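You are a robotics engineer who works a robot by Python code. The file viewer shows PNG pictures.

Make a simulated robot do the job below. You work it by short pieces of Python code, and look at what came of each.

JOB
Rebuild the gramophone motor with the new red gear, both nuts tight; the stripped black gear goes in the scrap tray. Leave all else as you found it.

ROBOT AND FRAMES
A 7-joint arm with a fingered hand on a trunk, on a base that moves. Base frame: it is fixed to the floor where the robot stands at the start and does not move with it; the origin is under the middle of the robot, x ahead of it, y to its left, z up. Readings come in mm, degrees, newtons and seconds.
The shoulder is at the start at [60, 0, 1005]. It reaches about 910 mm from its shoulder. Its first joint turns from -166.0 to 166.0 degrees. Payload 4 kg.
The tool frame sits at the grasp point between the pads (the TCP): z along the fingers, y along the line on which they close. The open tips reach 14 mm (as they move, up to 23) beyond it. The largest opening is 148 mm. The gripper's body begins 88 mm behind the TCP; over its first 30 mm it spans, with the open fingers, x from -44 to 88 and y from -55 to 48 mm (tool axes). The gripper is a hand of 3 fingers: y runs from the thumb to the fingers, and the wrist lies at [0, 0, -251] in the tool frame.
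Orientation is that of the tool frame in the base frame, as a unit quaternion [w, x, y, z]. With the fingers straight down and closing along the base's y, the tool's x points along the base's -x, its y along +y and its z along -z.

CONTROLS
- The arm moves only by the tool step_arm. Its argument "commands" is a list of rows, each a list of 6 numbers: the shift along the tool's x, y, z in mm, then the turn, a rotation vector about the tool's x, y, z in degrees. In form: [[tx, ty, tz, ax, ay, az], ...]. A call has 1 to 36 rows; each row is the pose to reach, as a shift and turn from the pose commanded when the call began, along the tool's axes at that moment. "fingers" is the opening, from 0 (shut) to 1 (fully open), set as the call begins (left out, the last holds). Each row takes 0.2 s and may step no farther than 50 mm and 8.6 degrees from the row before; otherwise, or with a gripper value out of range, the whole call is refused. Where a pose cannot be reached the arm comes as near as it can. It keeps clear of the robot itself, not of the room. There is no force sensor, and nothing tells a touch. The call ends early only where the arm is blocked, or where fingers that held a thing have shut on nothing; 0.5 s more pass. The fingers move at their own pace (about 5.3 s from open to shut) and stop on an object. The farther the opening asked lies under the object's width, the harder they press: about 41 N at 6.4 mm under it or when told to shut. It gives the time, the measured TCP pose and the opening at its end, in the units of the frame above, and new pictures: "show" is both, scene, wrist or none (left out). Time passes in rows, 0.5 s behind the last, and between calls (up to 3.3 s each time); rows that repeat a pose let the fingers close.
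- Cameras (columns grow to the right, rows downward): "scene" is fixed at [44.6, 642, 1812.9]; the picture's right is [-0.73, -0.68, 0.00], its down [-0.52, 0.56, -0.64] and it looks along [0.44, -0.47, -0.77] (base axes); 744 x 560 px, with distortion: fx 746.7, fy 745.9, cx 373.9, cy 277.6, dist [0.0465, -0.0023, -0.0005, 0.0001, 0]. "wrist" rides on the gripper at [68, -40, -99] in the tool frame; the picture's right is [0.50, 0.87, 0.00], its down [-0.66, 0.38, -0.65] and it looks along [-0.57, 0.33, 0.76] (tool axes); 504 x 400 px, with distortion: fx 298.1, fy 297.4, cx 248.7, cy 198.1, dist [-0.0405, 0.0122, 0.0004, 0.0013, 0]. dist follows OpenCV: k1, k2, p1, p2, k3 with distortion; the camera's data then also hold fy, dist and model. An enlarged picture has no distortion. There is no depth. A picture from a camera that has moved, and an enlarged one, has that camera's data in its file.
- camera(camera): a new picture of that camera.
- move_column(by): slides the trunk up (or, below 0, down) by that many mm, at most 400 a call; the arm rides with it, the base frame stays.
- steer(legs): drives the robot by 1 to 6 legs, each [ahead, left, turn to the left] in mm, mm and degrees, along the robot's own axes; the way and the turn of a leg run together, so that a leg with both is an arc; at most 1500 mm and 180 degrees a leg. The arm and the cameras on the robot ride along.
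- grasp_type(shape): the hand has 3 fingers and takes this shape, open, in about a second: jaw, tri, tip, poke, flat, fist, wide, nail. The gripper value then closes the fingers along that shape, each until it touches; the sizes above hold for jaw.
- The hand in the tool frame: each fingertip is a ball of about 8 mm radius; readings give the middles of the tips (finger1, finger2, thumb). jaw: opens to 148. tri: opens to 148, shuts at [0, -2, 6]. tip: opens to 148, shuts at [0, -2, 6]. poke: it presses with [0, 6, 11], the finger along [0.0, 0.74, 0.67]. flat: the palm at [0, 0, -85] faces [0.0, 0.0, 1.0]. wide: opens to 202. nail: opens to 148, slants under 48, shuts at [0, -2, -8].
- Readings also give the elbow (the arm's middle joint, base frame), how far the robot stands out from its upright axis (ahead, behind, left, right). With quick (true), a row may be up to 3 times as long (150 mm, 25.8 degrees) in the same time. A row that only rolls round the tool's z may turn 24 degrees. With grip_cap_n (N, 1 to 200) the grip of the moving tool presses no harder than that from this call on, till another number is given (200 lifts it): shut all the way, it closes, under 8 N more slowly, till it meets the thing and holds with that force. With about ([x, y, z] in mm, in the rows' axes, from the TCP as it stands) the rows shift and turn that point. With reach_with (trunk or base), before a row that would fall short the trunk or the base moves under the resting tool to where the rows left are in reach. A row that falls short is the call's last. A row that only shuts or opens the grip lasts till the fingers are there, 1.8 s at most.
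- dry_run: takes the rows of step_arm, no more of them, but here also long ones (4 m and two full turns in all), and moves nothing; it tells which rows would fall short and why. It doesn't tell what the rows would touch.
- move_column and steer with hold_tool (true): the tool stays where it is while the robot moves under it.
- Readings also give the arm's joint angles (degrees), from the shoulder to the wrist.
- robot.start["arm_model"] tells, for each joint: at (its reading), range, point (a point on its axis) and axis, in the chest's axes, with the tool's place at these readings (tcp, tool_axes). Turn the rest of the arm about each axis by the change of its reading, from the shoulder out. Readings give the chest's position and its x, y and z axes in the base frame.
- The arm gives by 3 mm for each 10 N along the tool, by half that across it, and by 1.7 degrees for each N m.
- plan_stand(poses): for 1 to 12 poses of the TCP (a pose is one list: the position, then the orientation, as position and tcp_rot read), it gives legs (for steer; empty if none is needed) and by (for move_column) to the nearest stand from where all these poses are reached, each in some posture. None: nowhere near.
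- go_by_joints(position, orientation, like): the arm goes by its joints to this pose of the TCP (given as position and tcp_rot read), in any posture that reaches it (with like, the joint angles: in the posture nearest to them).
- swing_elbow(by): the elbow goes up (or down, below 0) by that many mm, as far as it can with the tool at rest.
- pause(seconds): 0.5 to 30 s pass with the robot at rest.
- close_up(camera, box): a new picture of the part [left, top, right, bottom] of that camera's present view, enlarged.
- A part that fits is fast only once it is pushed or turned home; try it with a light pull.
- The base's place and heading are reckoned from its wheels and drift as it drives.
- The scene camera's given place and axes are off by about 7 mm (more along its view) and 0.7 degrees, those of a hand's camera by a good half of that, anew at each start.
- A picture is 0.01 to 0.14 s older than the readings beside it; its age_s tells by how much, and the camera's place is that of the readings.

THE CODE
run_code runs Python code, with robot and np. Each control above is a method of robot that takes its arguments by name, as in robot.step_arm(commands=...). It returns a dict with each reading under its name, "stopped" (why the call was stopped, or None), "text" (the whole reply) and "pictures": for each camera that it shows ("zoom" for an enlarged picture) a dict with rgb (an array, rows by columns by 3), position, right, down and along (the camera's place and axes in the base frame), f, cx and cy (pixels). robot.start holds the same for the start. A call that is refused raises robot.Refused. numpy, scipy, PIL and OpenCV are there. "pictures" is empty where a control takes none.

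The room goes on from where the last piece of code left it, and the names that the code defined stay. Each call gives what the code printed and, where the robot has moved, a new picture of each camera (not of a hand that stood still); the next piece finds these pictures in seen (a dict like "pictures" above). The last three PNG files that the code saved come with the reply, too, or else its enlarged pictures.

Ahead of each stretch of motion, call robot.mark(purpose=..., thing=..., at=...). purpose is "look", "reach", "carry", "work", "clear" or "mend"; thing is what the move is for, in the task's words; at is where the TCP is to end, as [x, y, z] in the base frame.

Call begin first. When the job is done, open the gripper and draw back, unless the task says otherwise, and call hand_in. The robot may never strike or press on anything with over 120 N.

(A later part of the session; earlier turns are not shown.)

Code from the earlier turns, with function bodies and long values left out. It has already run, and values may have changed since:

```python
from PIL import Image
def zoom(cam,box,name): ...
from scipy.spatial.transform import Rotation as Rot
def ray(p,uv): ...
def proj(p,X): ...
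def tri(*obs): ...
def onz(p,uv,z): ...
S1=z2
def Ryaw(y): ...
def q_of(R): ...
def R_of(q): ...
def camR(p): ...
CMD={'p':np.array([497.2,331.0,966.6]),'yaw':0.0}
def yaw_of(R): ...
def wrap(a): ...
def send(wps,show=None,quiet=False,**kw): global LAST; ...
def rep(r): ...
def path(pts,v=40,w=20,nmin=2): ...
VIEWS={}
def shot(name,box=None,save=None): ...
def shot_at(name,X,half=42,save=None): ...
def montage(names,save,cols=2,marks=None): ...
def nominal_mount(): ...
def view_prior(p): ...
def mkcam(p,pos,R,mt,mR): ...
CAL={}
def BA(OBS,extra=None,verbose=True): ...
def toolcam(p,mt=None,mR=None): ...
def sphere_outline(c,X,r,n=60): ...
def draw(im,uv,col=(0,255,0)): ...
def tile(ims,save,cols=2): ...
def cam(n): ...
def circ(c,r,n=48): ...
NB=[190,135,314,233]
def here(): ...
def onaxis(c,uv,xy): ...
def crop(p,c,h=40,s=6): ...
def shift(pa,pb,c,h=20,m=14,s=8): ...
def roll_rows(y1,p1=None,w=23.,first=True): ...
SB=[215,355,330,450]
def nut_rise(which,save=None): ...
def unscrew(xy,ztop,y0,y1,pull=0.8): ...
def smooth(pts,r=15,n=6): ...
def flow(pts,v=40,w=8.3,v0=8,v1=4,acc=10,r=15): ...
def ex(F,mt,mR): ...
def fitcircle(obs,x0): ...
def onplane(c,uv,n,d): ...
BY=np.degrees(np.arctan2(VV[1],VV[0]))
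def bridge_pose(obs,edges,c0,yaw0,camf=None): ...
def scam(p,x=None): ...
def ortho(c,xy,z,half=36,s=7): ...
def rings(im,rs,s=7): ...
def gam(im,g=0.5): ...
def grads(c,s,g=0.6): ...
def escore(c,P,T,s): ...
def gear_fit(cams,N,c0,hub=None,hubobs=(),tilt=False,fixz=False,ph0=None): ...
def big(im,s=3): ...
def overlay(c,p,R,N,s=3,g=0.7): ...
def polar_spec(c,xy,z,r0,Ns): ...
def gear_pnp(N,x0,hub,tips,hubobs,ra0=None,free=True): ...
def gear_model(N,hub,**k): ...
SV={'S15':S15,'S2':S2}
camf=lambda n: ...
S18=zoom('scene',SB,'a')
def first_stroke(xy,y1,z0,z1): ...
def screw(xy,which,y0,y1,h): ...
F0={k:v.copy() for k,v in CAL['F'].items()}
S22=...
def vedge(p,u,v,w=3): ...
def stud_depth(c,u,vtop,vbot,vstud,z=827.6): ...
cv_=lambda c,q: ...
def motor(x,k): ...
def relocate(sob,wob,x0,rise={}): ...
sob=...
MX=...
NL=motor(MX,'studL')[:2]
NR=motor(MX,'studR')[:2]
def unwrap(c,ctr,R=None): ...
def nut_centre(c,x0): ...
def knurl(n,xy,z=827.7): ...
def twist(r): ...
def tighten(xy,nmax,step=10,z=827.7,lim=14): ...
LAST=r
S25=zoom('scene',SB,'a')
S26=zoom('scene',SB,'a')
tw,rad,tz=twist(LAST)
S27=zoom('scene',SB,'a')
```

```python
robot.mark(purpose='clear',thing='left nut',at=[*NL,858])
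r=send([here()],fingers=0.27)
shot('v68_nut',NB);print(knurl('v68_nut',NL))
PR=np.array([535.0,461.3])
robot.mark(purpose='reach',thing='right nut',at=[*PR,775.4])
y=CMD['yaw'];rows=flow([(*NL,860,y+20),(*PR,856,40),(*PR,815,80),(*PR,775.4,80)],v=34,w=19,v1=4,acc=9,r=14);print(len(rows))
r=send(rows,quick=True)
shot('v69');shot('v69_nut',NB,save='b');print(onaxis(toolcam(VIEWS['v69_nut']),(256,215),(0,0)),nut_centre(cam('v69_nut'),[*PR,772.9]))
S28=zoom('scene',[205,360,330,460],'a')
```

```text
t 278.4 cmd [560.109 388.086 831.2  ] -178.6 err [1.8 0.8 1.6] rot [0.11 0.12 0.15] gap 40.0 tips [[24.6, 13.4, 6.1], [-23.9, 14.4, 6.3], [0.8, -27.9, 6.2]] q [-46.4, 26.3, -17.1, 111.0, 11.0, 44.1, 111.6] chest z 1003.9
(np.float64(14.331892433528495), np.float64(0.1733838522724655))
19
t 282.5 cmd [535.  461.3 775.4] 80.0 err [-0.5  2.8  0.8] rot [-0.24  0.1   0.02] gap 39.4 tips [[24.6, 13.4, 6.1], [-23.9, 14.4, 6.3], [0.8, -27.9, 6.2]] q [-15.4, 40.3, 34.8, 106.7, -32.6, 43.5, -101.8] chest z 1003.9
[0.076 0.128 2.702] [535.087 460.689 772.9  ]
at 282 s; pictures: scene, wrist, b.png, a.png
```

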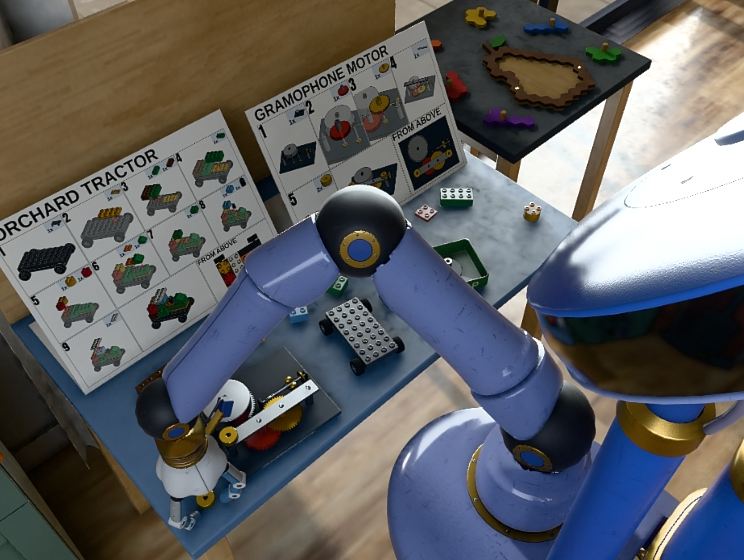

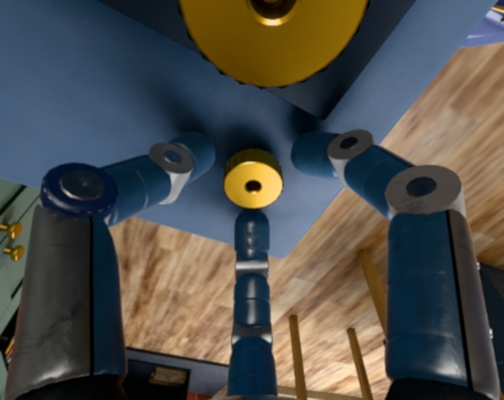

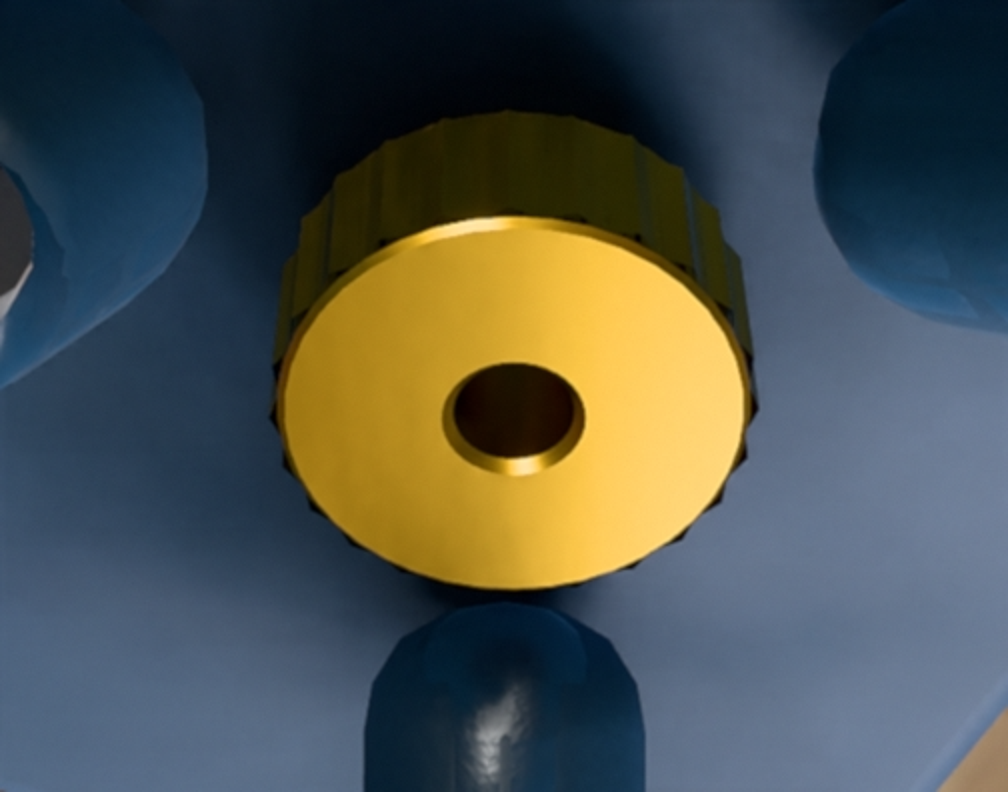

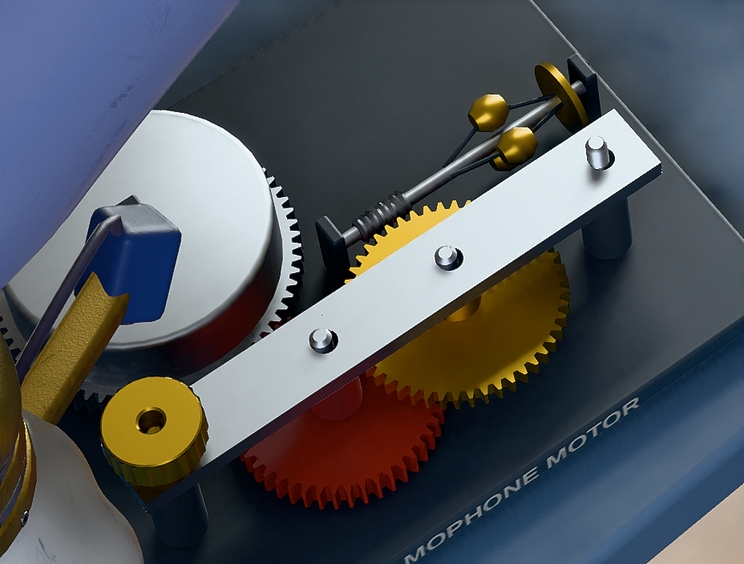

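```python
r=send([here()],fingers=0.0,grip_cap_n=14)
robot.mark(purpose='carry',thing='right nut',at=[*NR,833])
r=send(flow([(*PR,862,80),(*NR,860,80),(*NR,842,80)],v=36,v0=6,v1=3,acc=9,r=14))
shot('v70');shot('v70_nut',NB);shot_at('v70_pinL',motor(MX,'pinL'));shot_at('v70_nutL',motor(MX,'nutL'));shot_at('v70_cFR',motor(MX,'cFR'))
montage(['v70_nut','v70_pinL','v70_nutL','v70_cFR'],'b',marks={'v70_'+k:proj(cam('v70_'+k),motor(MX,k)) for k in ['pinL','nutL','cFR']})
S29=zoom('scene',SB,'a')
Image.fromarray(crop(S29,(573,140),80,6)).save('c.png')
```

```text
t 284.2 cmd [535.  461.3 775.4] 80.0 err [-0.7  2.8  0.9] rot [-0.24  0.1   0.02] gap 20.6 tips [[16.3, 9.6, 5.9], [-16.4, 10.5, 4.1], [-0.1, -16.7, 5.5]] q [-15.4, 40.2, 34.8, 106.8, -32.6, 43.4, -101.7] chest z 1003.9
t 287.3 cmd [540.761 249.619 842.   ] 80.0 err [0.9 0.3 0.6] rot [-0.16  0.01  0.02] gap 20.9 tips [[16.3, 9.6, 5.9], [-16.4, 10.5, 4.1], [-0.2, -14.6, 5.9]] q [22.3, 18.6, 41.9, 126.2, -19.0, 41.4, -137.4] chest z 1003.9
at 287 s; pictures: scene, wrist, b.png, a.png, c.png
```

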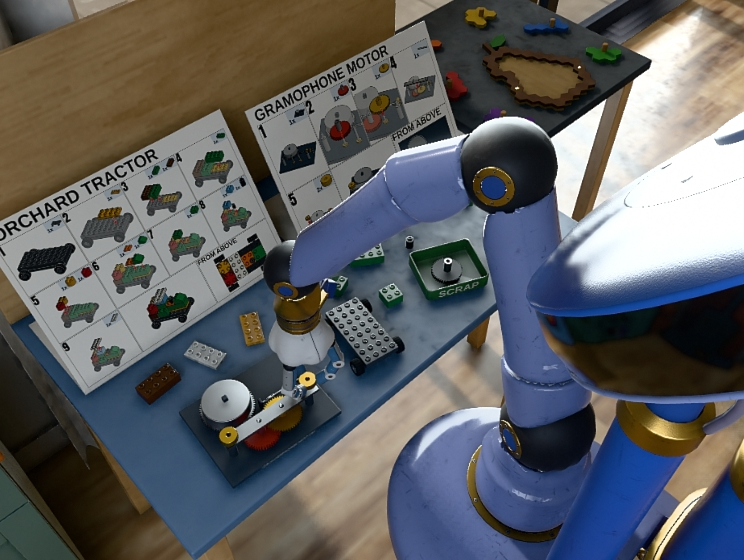

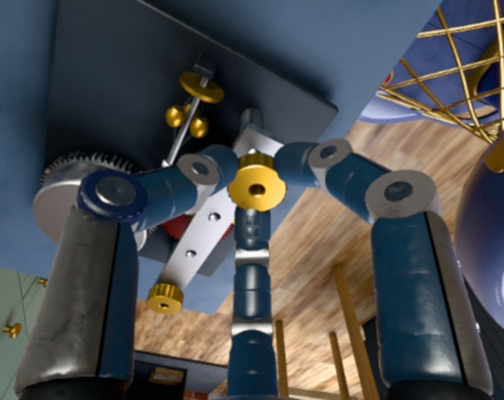

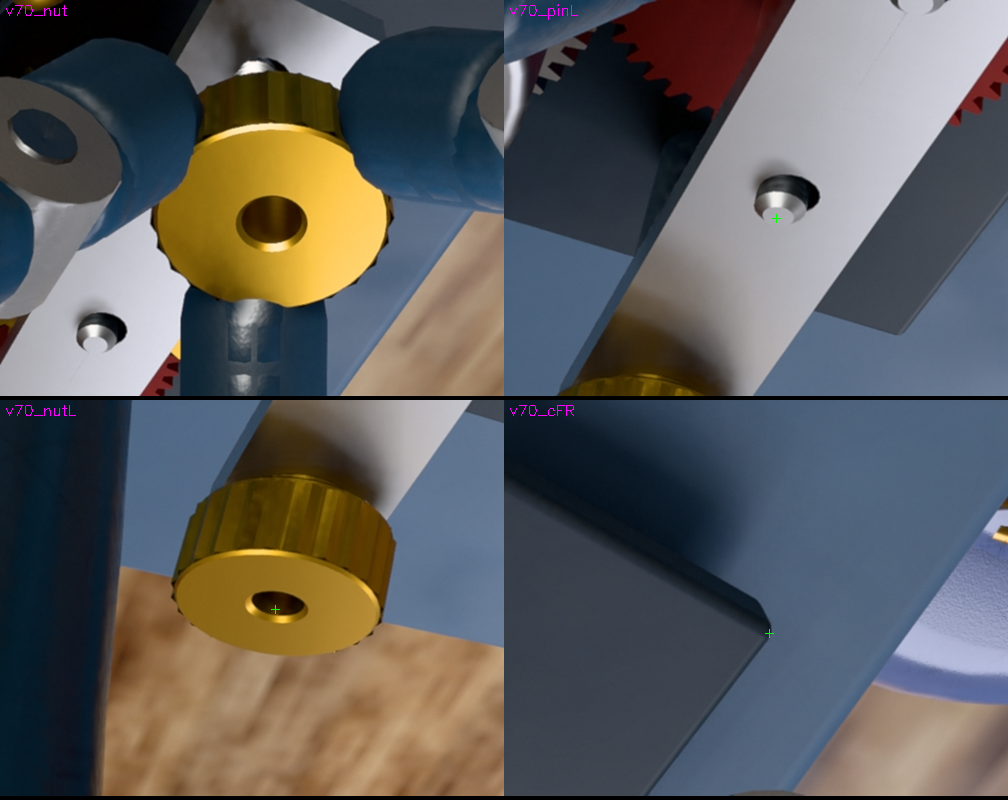

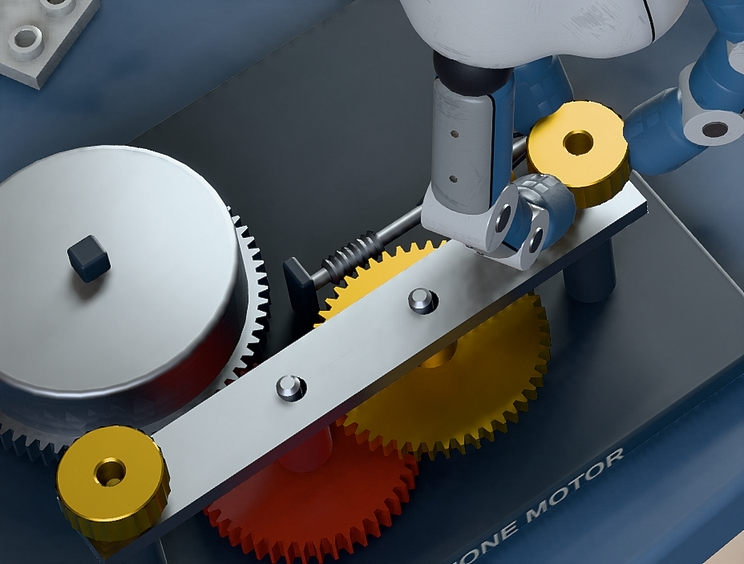

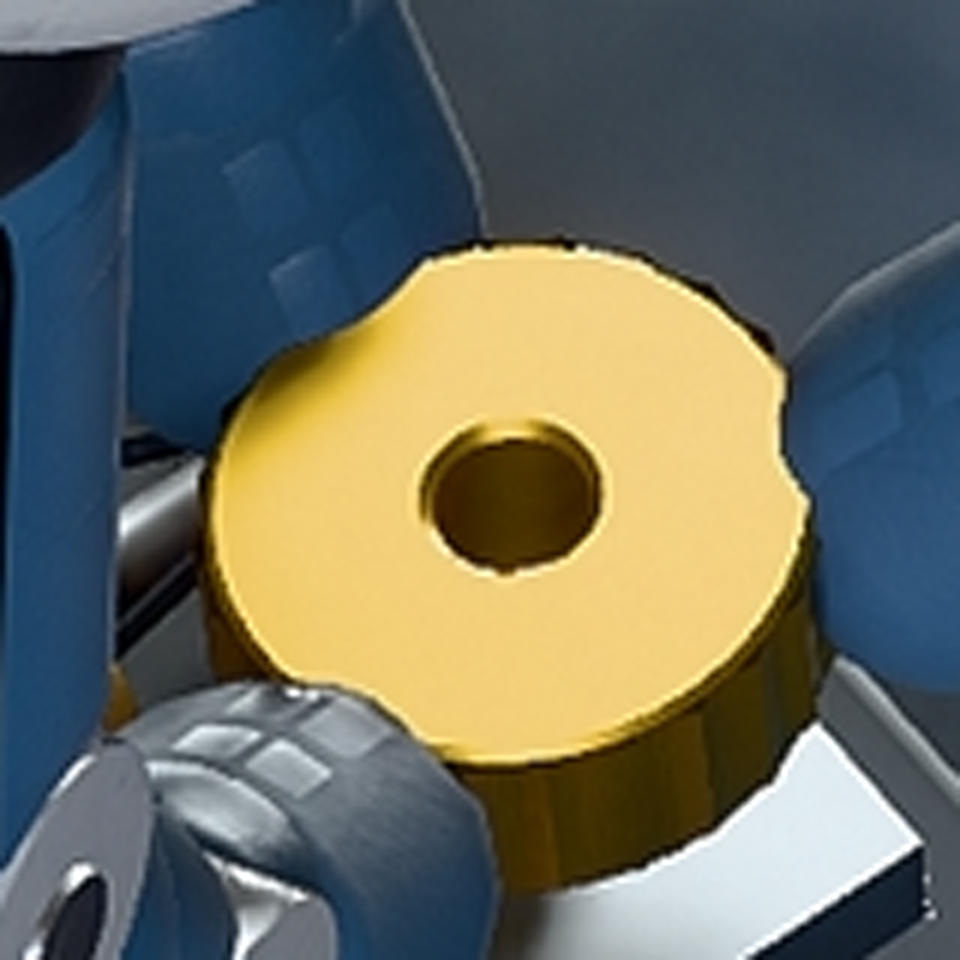

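```python
x70=relocate(sob,[('v70_pinL','pinL',(274,215.5)),('v70_nutL','nutL',(276.5,207)),('v70_nut','pinR',(95.5,345)),('v70_cFR','cFR',(265,233))],MX[:3])
a,b,c,R=view_prior(VIEWS['v70']);CAL['P']['v70']=(a+x70[3:6],Rot.from_rotvec(x70[6:9],degrees=True)*R)
hs=np.array([493,60])+(np.array([511,496])+0.5)/6-0.5
T,e=tri((cam('v70_nut'),(271.5,223.5)),(scam(S29),hs));print(T,e,motor(x70,'studR'),T[:2]-motor(x70,'studR')[:2])
SV['S28']=S28;SV['S27']=S27;SV['S18']=S18
bp,bR=bridge_pose([('S27','bBR',(597,144.5)),('S27','bFR',(647,201)),('v70_nut','bFR',(384,40)),('v70_nut','pR',(102,330.5)),('v70_pinL','pL',(284,194)),('v65_nut','bFL',(228,25)),('v65_nut','bBL',(383,100))],[],[550,319,812.7],BY+MX[2],camf)
print('bridge centre wanted',(motor(MX,'studL')+motor(MX,'studR'))/2)
```

```text
motor [-0.236 13.588 -4.338] hand - cmd [ 0.245 -0.296  0.636] [ 0.003  0.024 -0.019] res [ 0.  -0.2  0.3 -0.  -0.2  0.7 -0.6 -0.8 -0.7  0.1  0.4 -1.5  0.1 -1.4 -0.2  0.7  0.2 -0.1 -0.4 -1.2  0.2  0.3]
[538.958 249.516 840.315] [0.0, 0.0] [540.768 249.614 820.665] [-1.81  -0.098]
centre top [550.015 318.124 812.678] pitch,roll,yaw [ 0.732  6.42  81.964] sd [0.059 0.08  0.093 0.111 0.598 0.052] res 4.41
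  hL [559.822 387.226 813.569] hR [540.209 249.022 811.788]
bridge centre wanted [550.435 318.852 820.661]
at 287 s; pictures: none, as the robot has not moved
```

```python
Q=CMD['p'][:2]+[1.85,0.05]
r=send([(*Q,z,80) for z in (841,839.5,837.6,835.7,834,832.4)])
shot('v71');shot('v71_nut',NB,save='b')
base_d=proj(scam(S1),motor(MX,'nutR'))-proj(scam(S1),F0['nutR']);X=motor(MX,'nutR');upR2=proj(scam(S1),X+[0,0,1])-proj(scam(S1),X)
def riseR(save=None):
    S=robot.close_up(camera='scene',box=SB)['pictures']['zoom'];o=np.round(base_d).astype(int)
    S_=dict(S);S_['rgb']=np.roll(S['rgb'],(-o[1],-o[0]),(0,1));d,m=shift(S1,S_,(589,106),m=24);d=d+o-base_d
    if save: Image.fromarray(S['rgb']).save(save+'.png')
    h=d@upR2/(upR2@upR2);print('nut R rise',round(h,2),'side px',np.round(d-h*upR2,2),'match',m);return h
hR0=riseR('a');print(knurl('v71_nut',NR,831.7))
```

```text
t 289.0 cmd [542.611 249.669 832.4  ] 80.0 err [0.7 1.7 2. ] rot [-0.25 -0.06  0.02] gap 20.9 tips [[17.6, 10.2, 4.7], [-15.9, 10.7, 4.9], [0.5, -16.1, 6.3]] q [21.1, 20.1, 40.8, 126.3, -20.7, 40.1, -135.9] chest z 1004.0
nut R rise 4.01 side px [ 0.11 -0.01] match 0.974
(np.float64(7.692222008199823), np.float64(0.12162664339199654))
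at 289 s; pictures: scene, wrist, b.png, a.png
```

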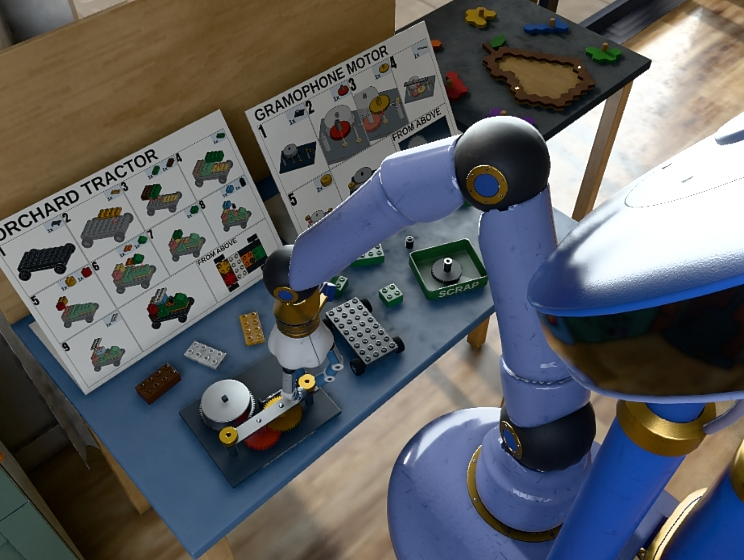

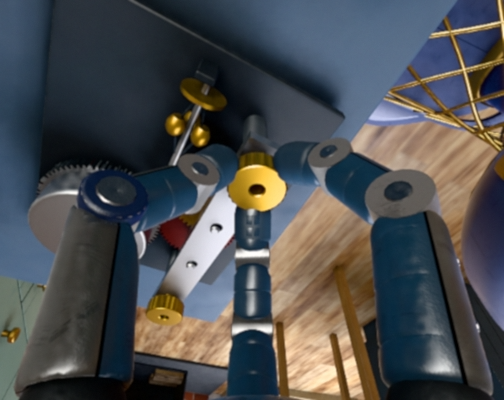

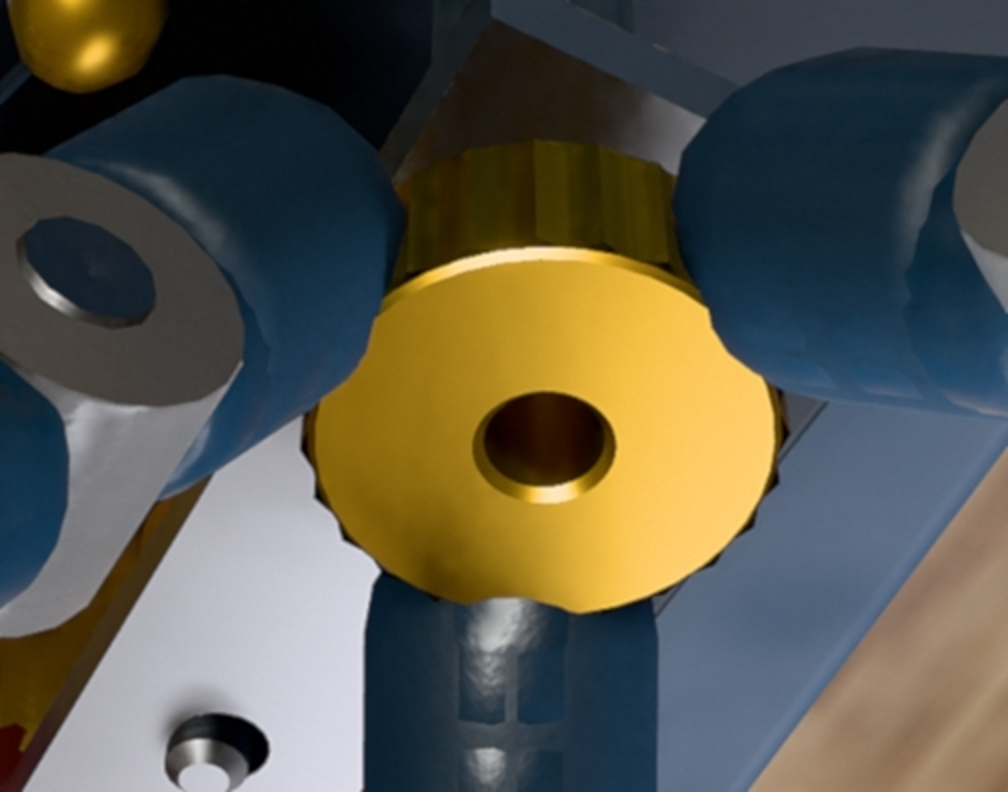

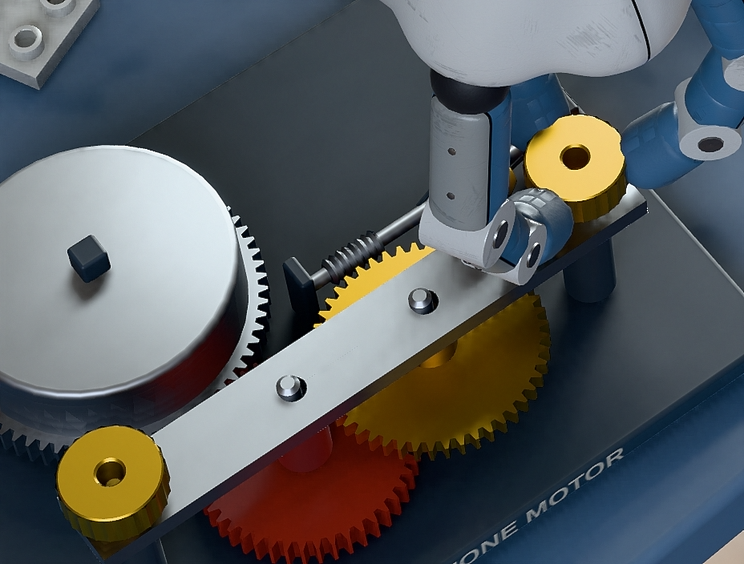

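```python
NR=np.array([540.7,249.7])
robot.mark(purpose='work',thing='screw on the right nut',at=[*NR,831.2])
r=first_stroke(NR,-244,832.0,831.3)
hR=hR0
for i in range(4):
    h2=hR-324/360
    if LAST['stopped']: break
    send([here()]+roll_rows(80,(*NR,max(827.7+h2+2.3,831.4)),first=False),fingers=0.235)
    m=riseR('a');print('expected',round(h2,2));hR=m
    if abs(m-h2)>0.25 or i==3 or LAST['stopped']: break
    send([here()],fingers=0.0,quiet=True)
    send(roll_rows(-244,(*NR,max(CMD['p'][2]-0.9,831.0)),first=True))
    if np.abs(twist(LAST)[0]).max()>15: print('finger twisted');break
shot('v72');shot('v72_nut',NB,save='b')
```

```text
t 294.2 cmd [541.873 250.523 831.3  ] -244.0 err [0.4 1.6 2.3] rot [ 0.16  0.04 -0.33] gap 21.0 tips [[16.0, 9.4, 4.3], [-15.9, 10.7, 4.9], [-0.2, -15.5, 5.0]] q [-36.9, 17.3, -24.6, 126.4, 11.7, 38.2, 158.4] chest z 1003.9
t 298.8 cmd [540.7   249.7   833.112] 80.0 err [0.4 2.2 2.1] rot [-0.24  0.1   0.02] gap 35.2 tips [[21.9, 12.5, 6.7], [-22.1, 12.5, 5.7], [0.6, -25.1, 5.6]] q [21.0, 19.8, 40.7, 126.5, -20.2, 40.1, -136.2] chest z 1003.9
nut R rise 3.13 side px [ 0. -0.] match 0.976
expected 3.11
t 303.7 cmd [540.7   249.7   832.212] -244.0 err [-0.6  1.   0.7] rot [ 0.06  0.1  -0.27] gap 22.1 tips [[15.5, 9.0, 3.6], [-15.1, 8.8, 5.8], [0.4, -18.3, 5.0]] q [-37.0, 17.1, -24.7, 126.8, 11.7, 38.2, 158.4] chest z 1003.9
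t 309.1 cmd [540.7   249.7   832.225] 80.0 err [-0.5  1.   0.5] rot [-0.25 -0.06 -0.14] gap 33.8 tips [[22.5, 12.2, 6.1], [-21.9, 12.6, 6.3], [0.4, -25.0, 6.3]] q [19.7, 19.7, 39.3, 126.7, -19.8, 39.6, -136.4] chest z 1003.9
nut R rise 2.22 side px [ 0.14 -0.02] match 0.971
expected 2.23
t 314.1 cmd [540.7   249.7   831.325] -244.0 err [ 0.3  1.4 -0.5] rot [ 0.12  0.19 -0.17] gap 23.1 tips [[16.3, 8.9, 5.4], [-15.0, 9.2, 4.8], [0.3, -18.0, 5.2]] q [-38.3, 17.5, -26.3, 126.9, 12.8, 38.0, 157.3] chest z 1003.9
t 318.7 cmd [540.7 249.7 831.4] 80.0 err [-0.1  1.2 -0.6] rot [ 0.13 -0.34  0.18] gap 36.0 tips [[20.9, 12.2, 5.3], [-21.7, 13.9, 6.3], [0.1, -26.1, 5.6]] q [19.5, 19.6, 38.8, 127.1, -19.5, 38.8, -137.0] chest z 1003.9
nut R rise 1.23 side px [-0.13  0.02] match 0.968
expected 1.32
t 324.4 cmd [540.7 249.7 831. ] -244.0 err [-0.4  0.5  0.5] rot [-0.12 -0.19 -0.27] gap 23.0 tips [[15.6, 8.4, 5.3], [-15.8, 8.4, 6.4], [0.2, -17.5, 4.8]] q [-38.7, 17.5, -26.5, 127.0, 12.6, 37.7, 157.7] chest z 1003.9
t 329.5 cmd [540.7 249.7 831.4] 80.0 err [1.1 2.4 0.6] rot [-0.15  0.18 -0.14] gap 35.3 tips [[22.2, 12.9, 5.0], [-21.5, 13.3, 6.4], [-0.5, -26.9, 6.3]] q [18.8, 19.6, 38.2, 126.6, -19.2, 39.5, -137.0] chest z 1003.9
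nut R rise 0.44 side px [ 0.04 -0.  ] match 0.976
expected 0.33
at 330 s; pictures: scene, wrist, a.png, b.png
```

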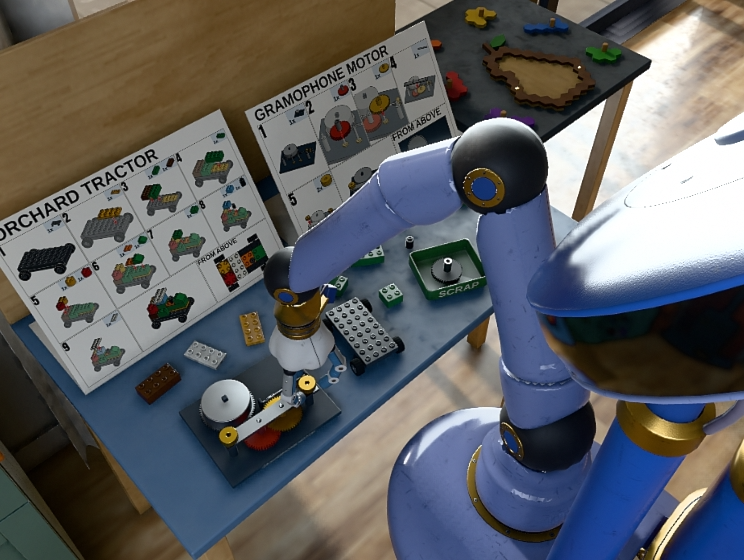

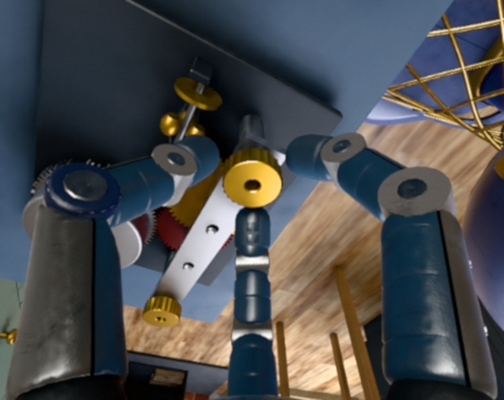

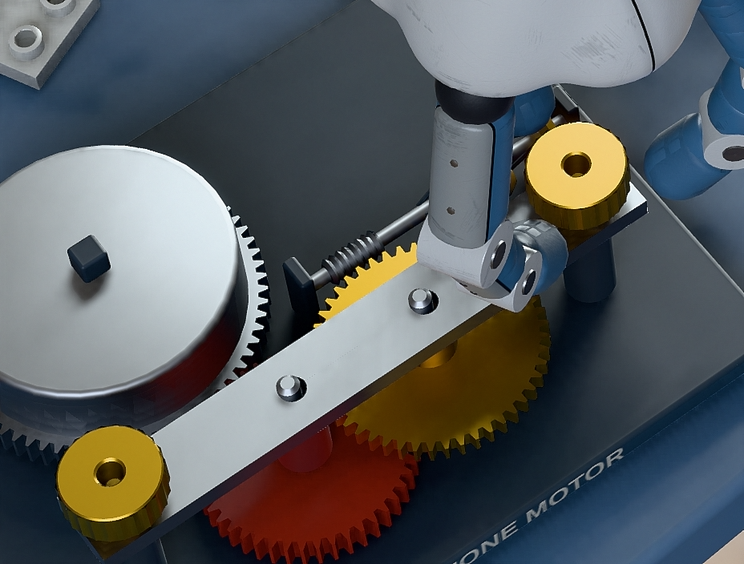

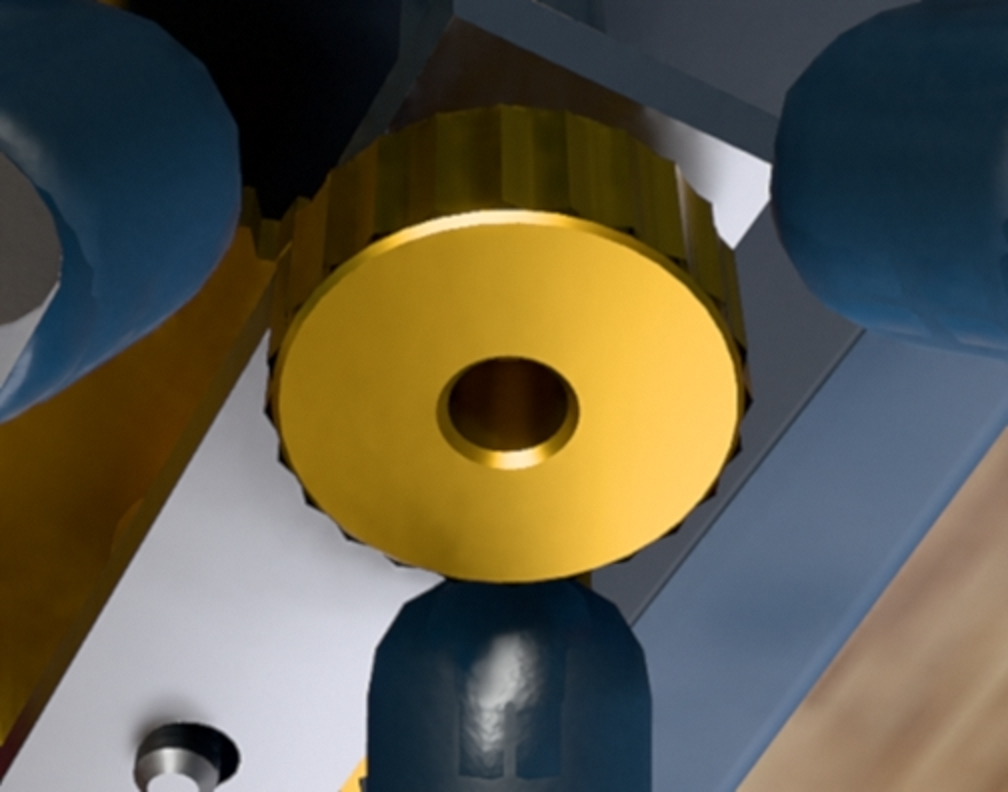

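```python
robot.mark(purpose='work',thing='tighten the right nut',at=[*NR,831.2])
send([here()],fingers=0.0,grip_cap_n=28)
send(roll_rows(-35,(*NR,831.2),w=16))
print(twist(LAST));riseR()
if np.abs(twist(LAST)[0]).max()<12 and not LAST['stopped']: tighten(NR,7)
riseR('a')
```

```text
t 330.8 cmd [540.7 249.7 831.4] 80.0 err [0.4 2.2 0.6] rot [-0.15  0.18 -0.14] gap 22.7 tips [[14.1, 9.2, 5.3], [-15.2, 7.7, 5.3], [0.1, -18.9, 5.2]] q [18.7, 19.7, 38.1, 126.7, -19.3, 39.4, -136.8] chest z 1003.9
t 333.0 cmd [540.7 249.7 831.2] -35.0 err [0.  0.1 0.1] rot [ 0.25  0.04 -0.17] gap 22.8 tips [[14.4, 8.2, 4.9], [-13.4, 9.1, 5.3], [0.1, -16.8, 4.4]] q [-2.0, 16.5, 14.1, 126.7, -6.1, 37.4, -34.5] chest z 1003.9
(array([-0.341, -4.181,  0.341]), array([16.571, 16.198, 16.8  ]), array([4.9, 5.3, 4.4]))
nut R rise 0.14 side px [ 0.08 -0.01] match 0.978
yaw -45.0 nut turned 10.7 total 10.7 amp 0.05 twist [-0. -2.  1.] r [17.6 17.6 18.2] z [4.7 4.6 4.9] gap 22.4 yaw err -0.18
yaw -55.0 nut turned 9.7 total 20.3 amp 0.05 twist [-0. -2.  1.] r [17.6 17.6 18.2] z [4.7 4.6 4.9] gap 22.0 yaw err -0.13
yaw -65.0 nut turned 10.0 total 30.3 amp 0.06 twist [-0. -2.  1.] r [17.6 17.6 18.2] z [4.7 4.6 4.9] gap 22.3 yaw err -0.09
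yaw -75.0 nut turned 10.2 total 40.5 amp 0.05 twist [-0. -2.  1.] r [17.6 17.6 18.2] z [4.7 4.6 4.9] gap 22.5 yaw err -0.05
yaw -85.0 nut turned 10.2 total 50.7 amp 0.04 twist [-0. -2.  1.] r [17.6 17.6 18.2] z [4.7 4.6 4.9] gap 22.5 yaw err 0.11
yaw -95.0 nut turned 9.1 total 59.7 amp 0.06 twist [-0. -2.  1.] r [17.6 17.6 18.2] z [4.7 4.6 4.9] gap 22.5 yaw err 0.22
yaw -105.0 nut turned 9.4 total 69.1 amp 0.09 twist [-2. -3.  1.] r [16.6 16.5 18.2] z [5.6 4.8 4.9] gap 22.5 yaw err 0.21
nut R rise -0.15 side px [-0.12  0.02] match 0.964
at 339 s; pictures: scene, wrist, b.png, a.png
```

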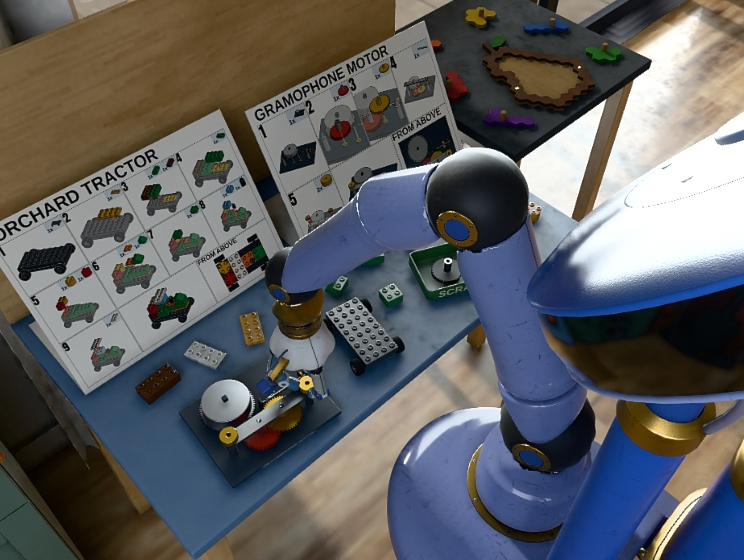

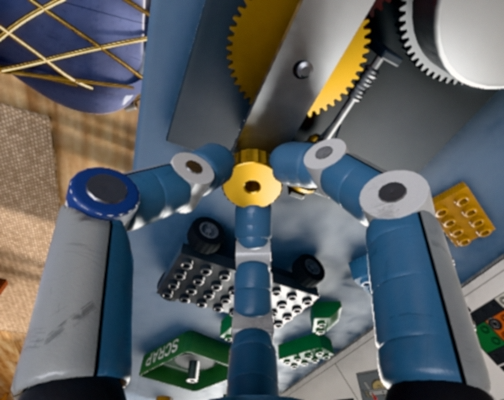

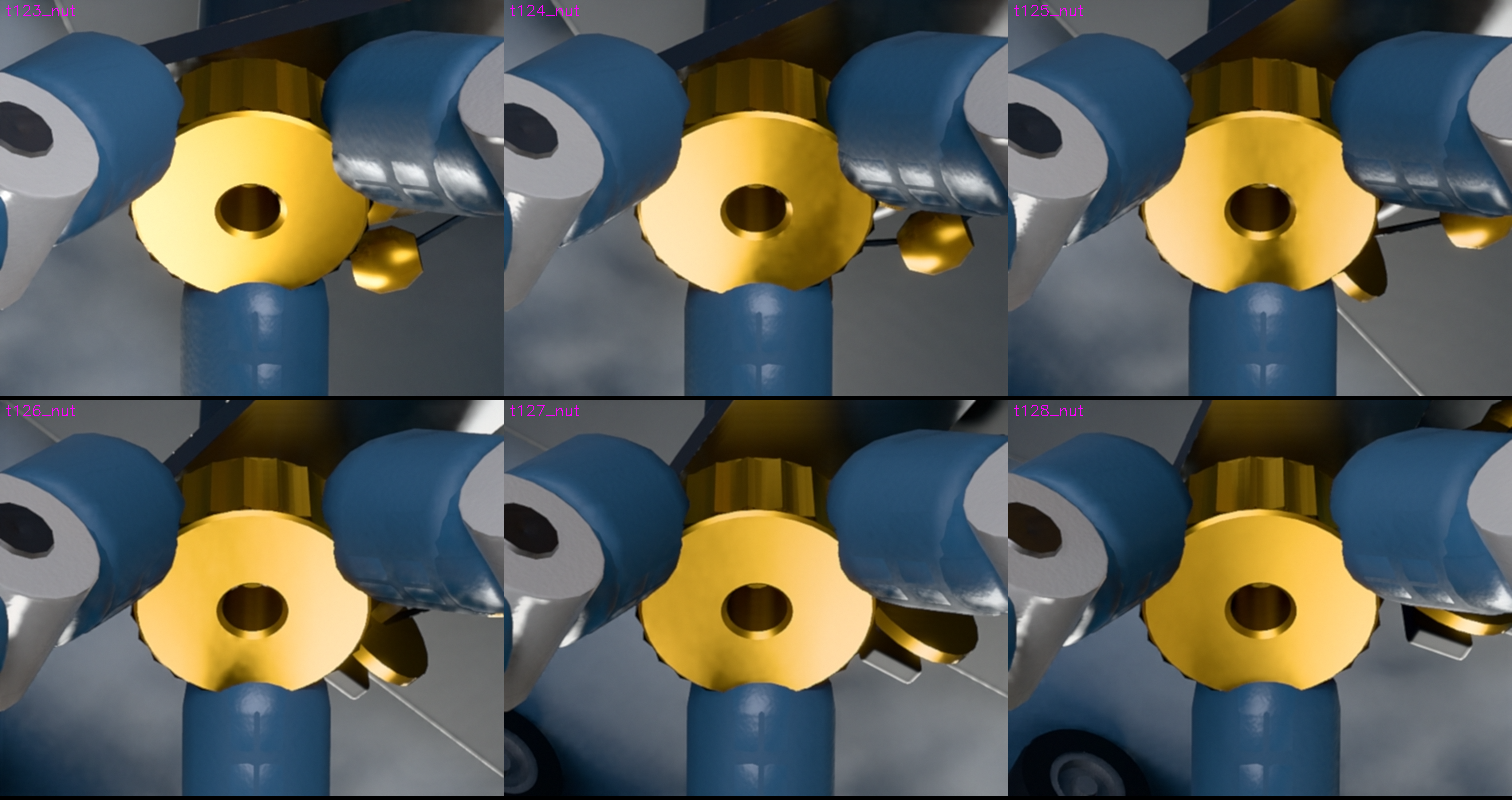

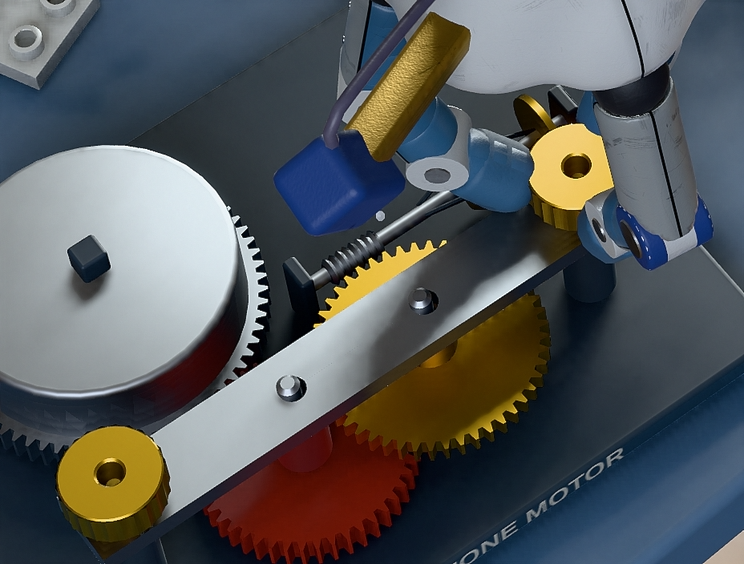

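```python
tighten(NR,7,step=8)
riseR('a')
```

```text
yaw -113.0 nut turned 7.5 total 7.5 amp 0.07 twist [ 3. -3. -3.] r [16.7 16.5 17. ] z [5.4 4.8 5.4] gap 22.5 yaw err 0.16
yaw -121.0 nut turned 7.3 total 14.9 amp 0.1 twist [-3. -5. -3.] r [17.  17.4 17. ] z [5.2 4.6 5.4] gap 22.5 yaw err 0.23
yaw -129.0 nut turned 6.7 total 21.5 amp 0.07 twist [-3. -5. -3.] r [17.  17.4 17. ] z [5.2 4.6 5.4] gap 22.5 yaw err 0.08
yaw -137.0 nut turned 7.3 total 28.8 amp 0.05 twist [-3. -5. -3.] r [17.  17.4 17. ] z [5.2 4.6 5.4] gap 22.4 yaw err 0.33
yaw -145.0 nut turned 7.8 total 36.6 amp 0.04 twist [-3. -5. -3.] r [17.  17.4 17. ] z [5.2 4.6 5.4] gap 22.1 yaw err 0.38
yaw -153.0 nut turned 3.6 total 40.1 amp 0.04 twist [-2. -6. -3.] r [17.  16.5 17. ] z [6.  5.  5.4] gap 22.4 yaw err 0.66
yaw -161.0 nut turned 7.3 total 47.5 amp 0.06 twist [-2. -7. -3.] r [17.  17.6 17. ] z [6.  5.3 5.4] gap 22.4 yaw err 0.56
nut R rise -0.21 side px [-0.01  0.  ] match 0.973
at 345 s; pictures: scene, wrist, b.png, a.png
```

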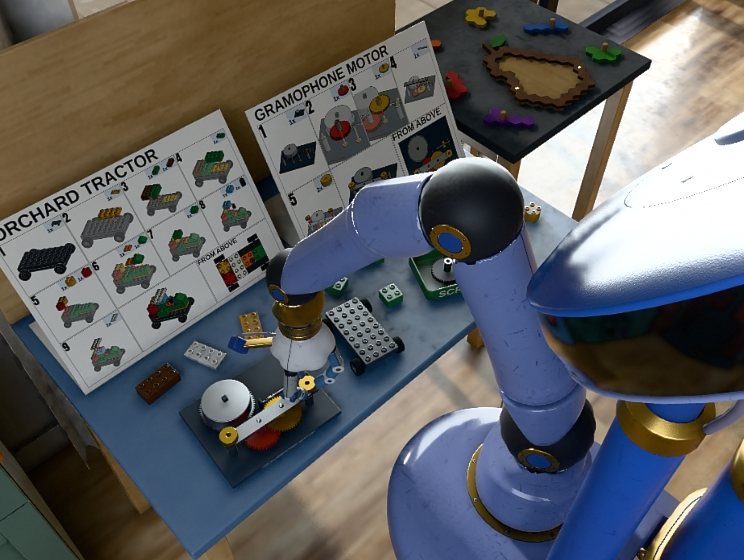

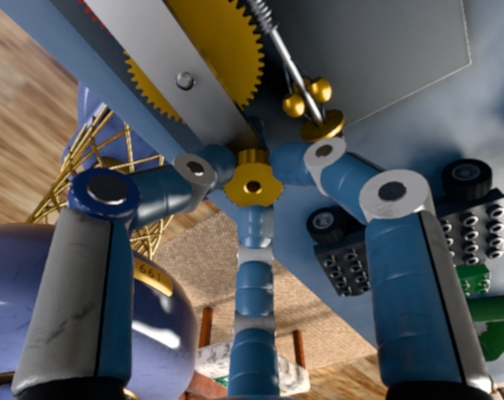

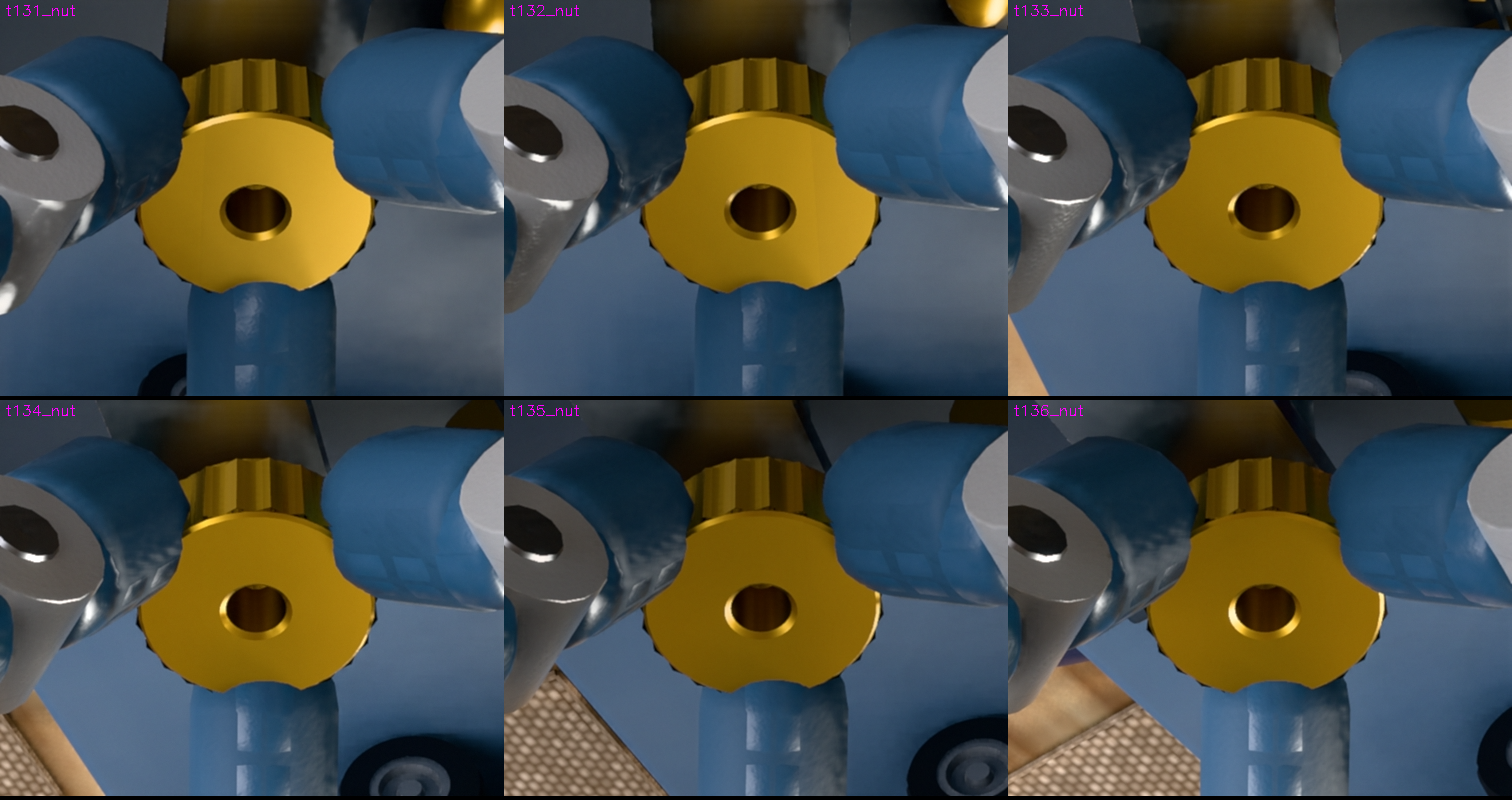

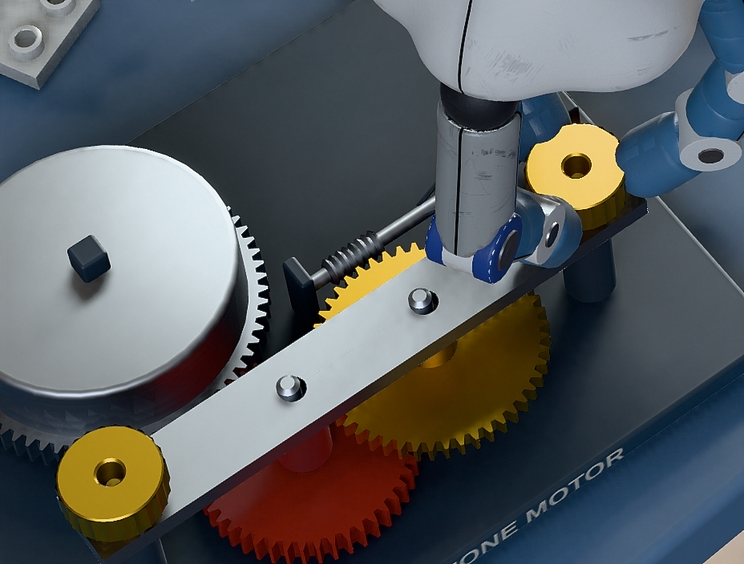

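```python
tighten(NR,6,step=8,lim=10)
riseR('a')
shot('v73_hole',[210,152,294,219]);tile([gam(crop(VIEWS['v73_hole'],(254,200),60,3),0.7),gam(crop(VIEWS['v67_hole'],(254,200),60,3),0.7)],'c',2)
```

```text
yaw -169.0 nut turned 6.5 total 6.5 amp 0.07 twist [-2. -7. -3.] r [17.  17.6 17. ] z [6.  5.3 5.4] gap 22.4 yaw err 0.71
yaw -177.0 nut turned 6.4 total 12.9 amp 0.08 twist [-2. -7. -3.] r [17.  17.6 17. ] z [6.  5.3 5.4] gap 22.5 yaw err 0.55
yaw -185.0 nut turned 0.6 total 13.5 amp 0.07 twist [-8. -8. -3.] r [15.2 19.4 17. ] z [5.5 4.9 5.4] gap 22.5 yaw err 0.87
nut R rise -0.27 side px [-0.03  0.  ] match 0.9
at 348 s; pictures: scene, wrist, b.png, a.png, c.png
```

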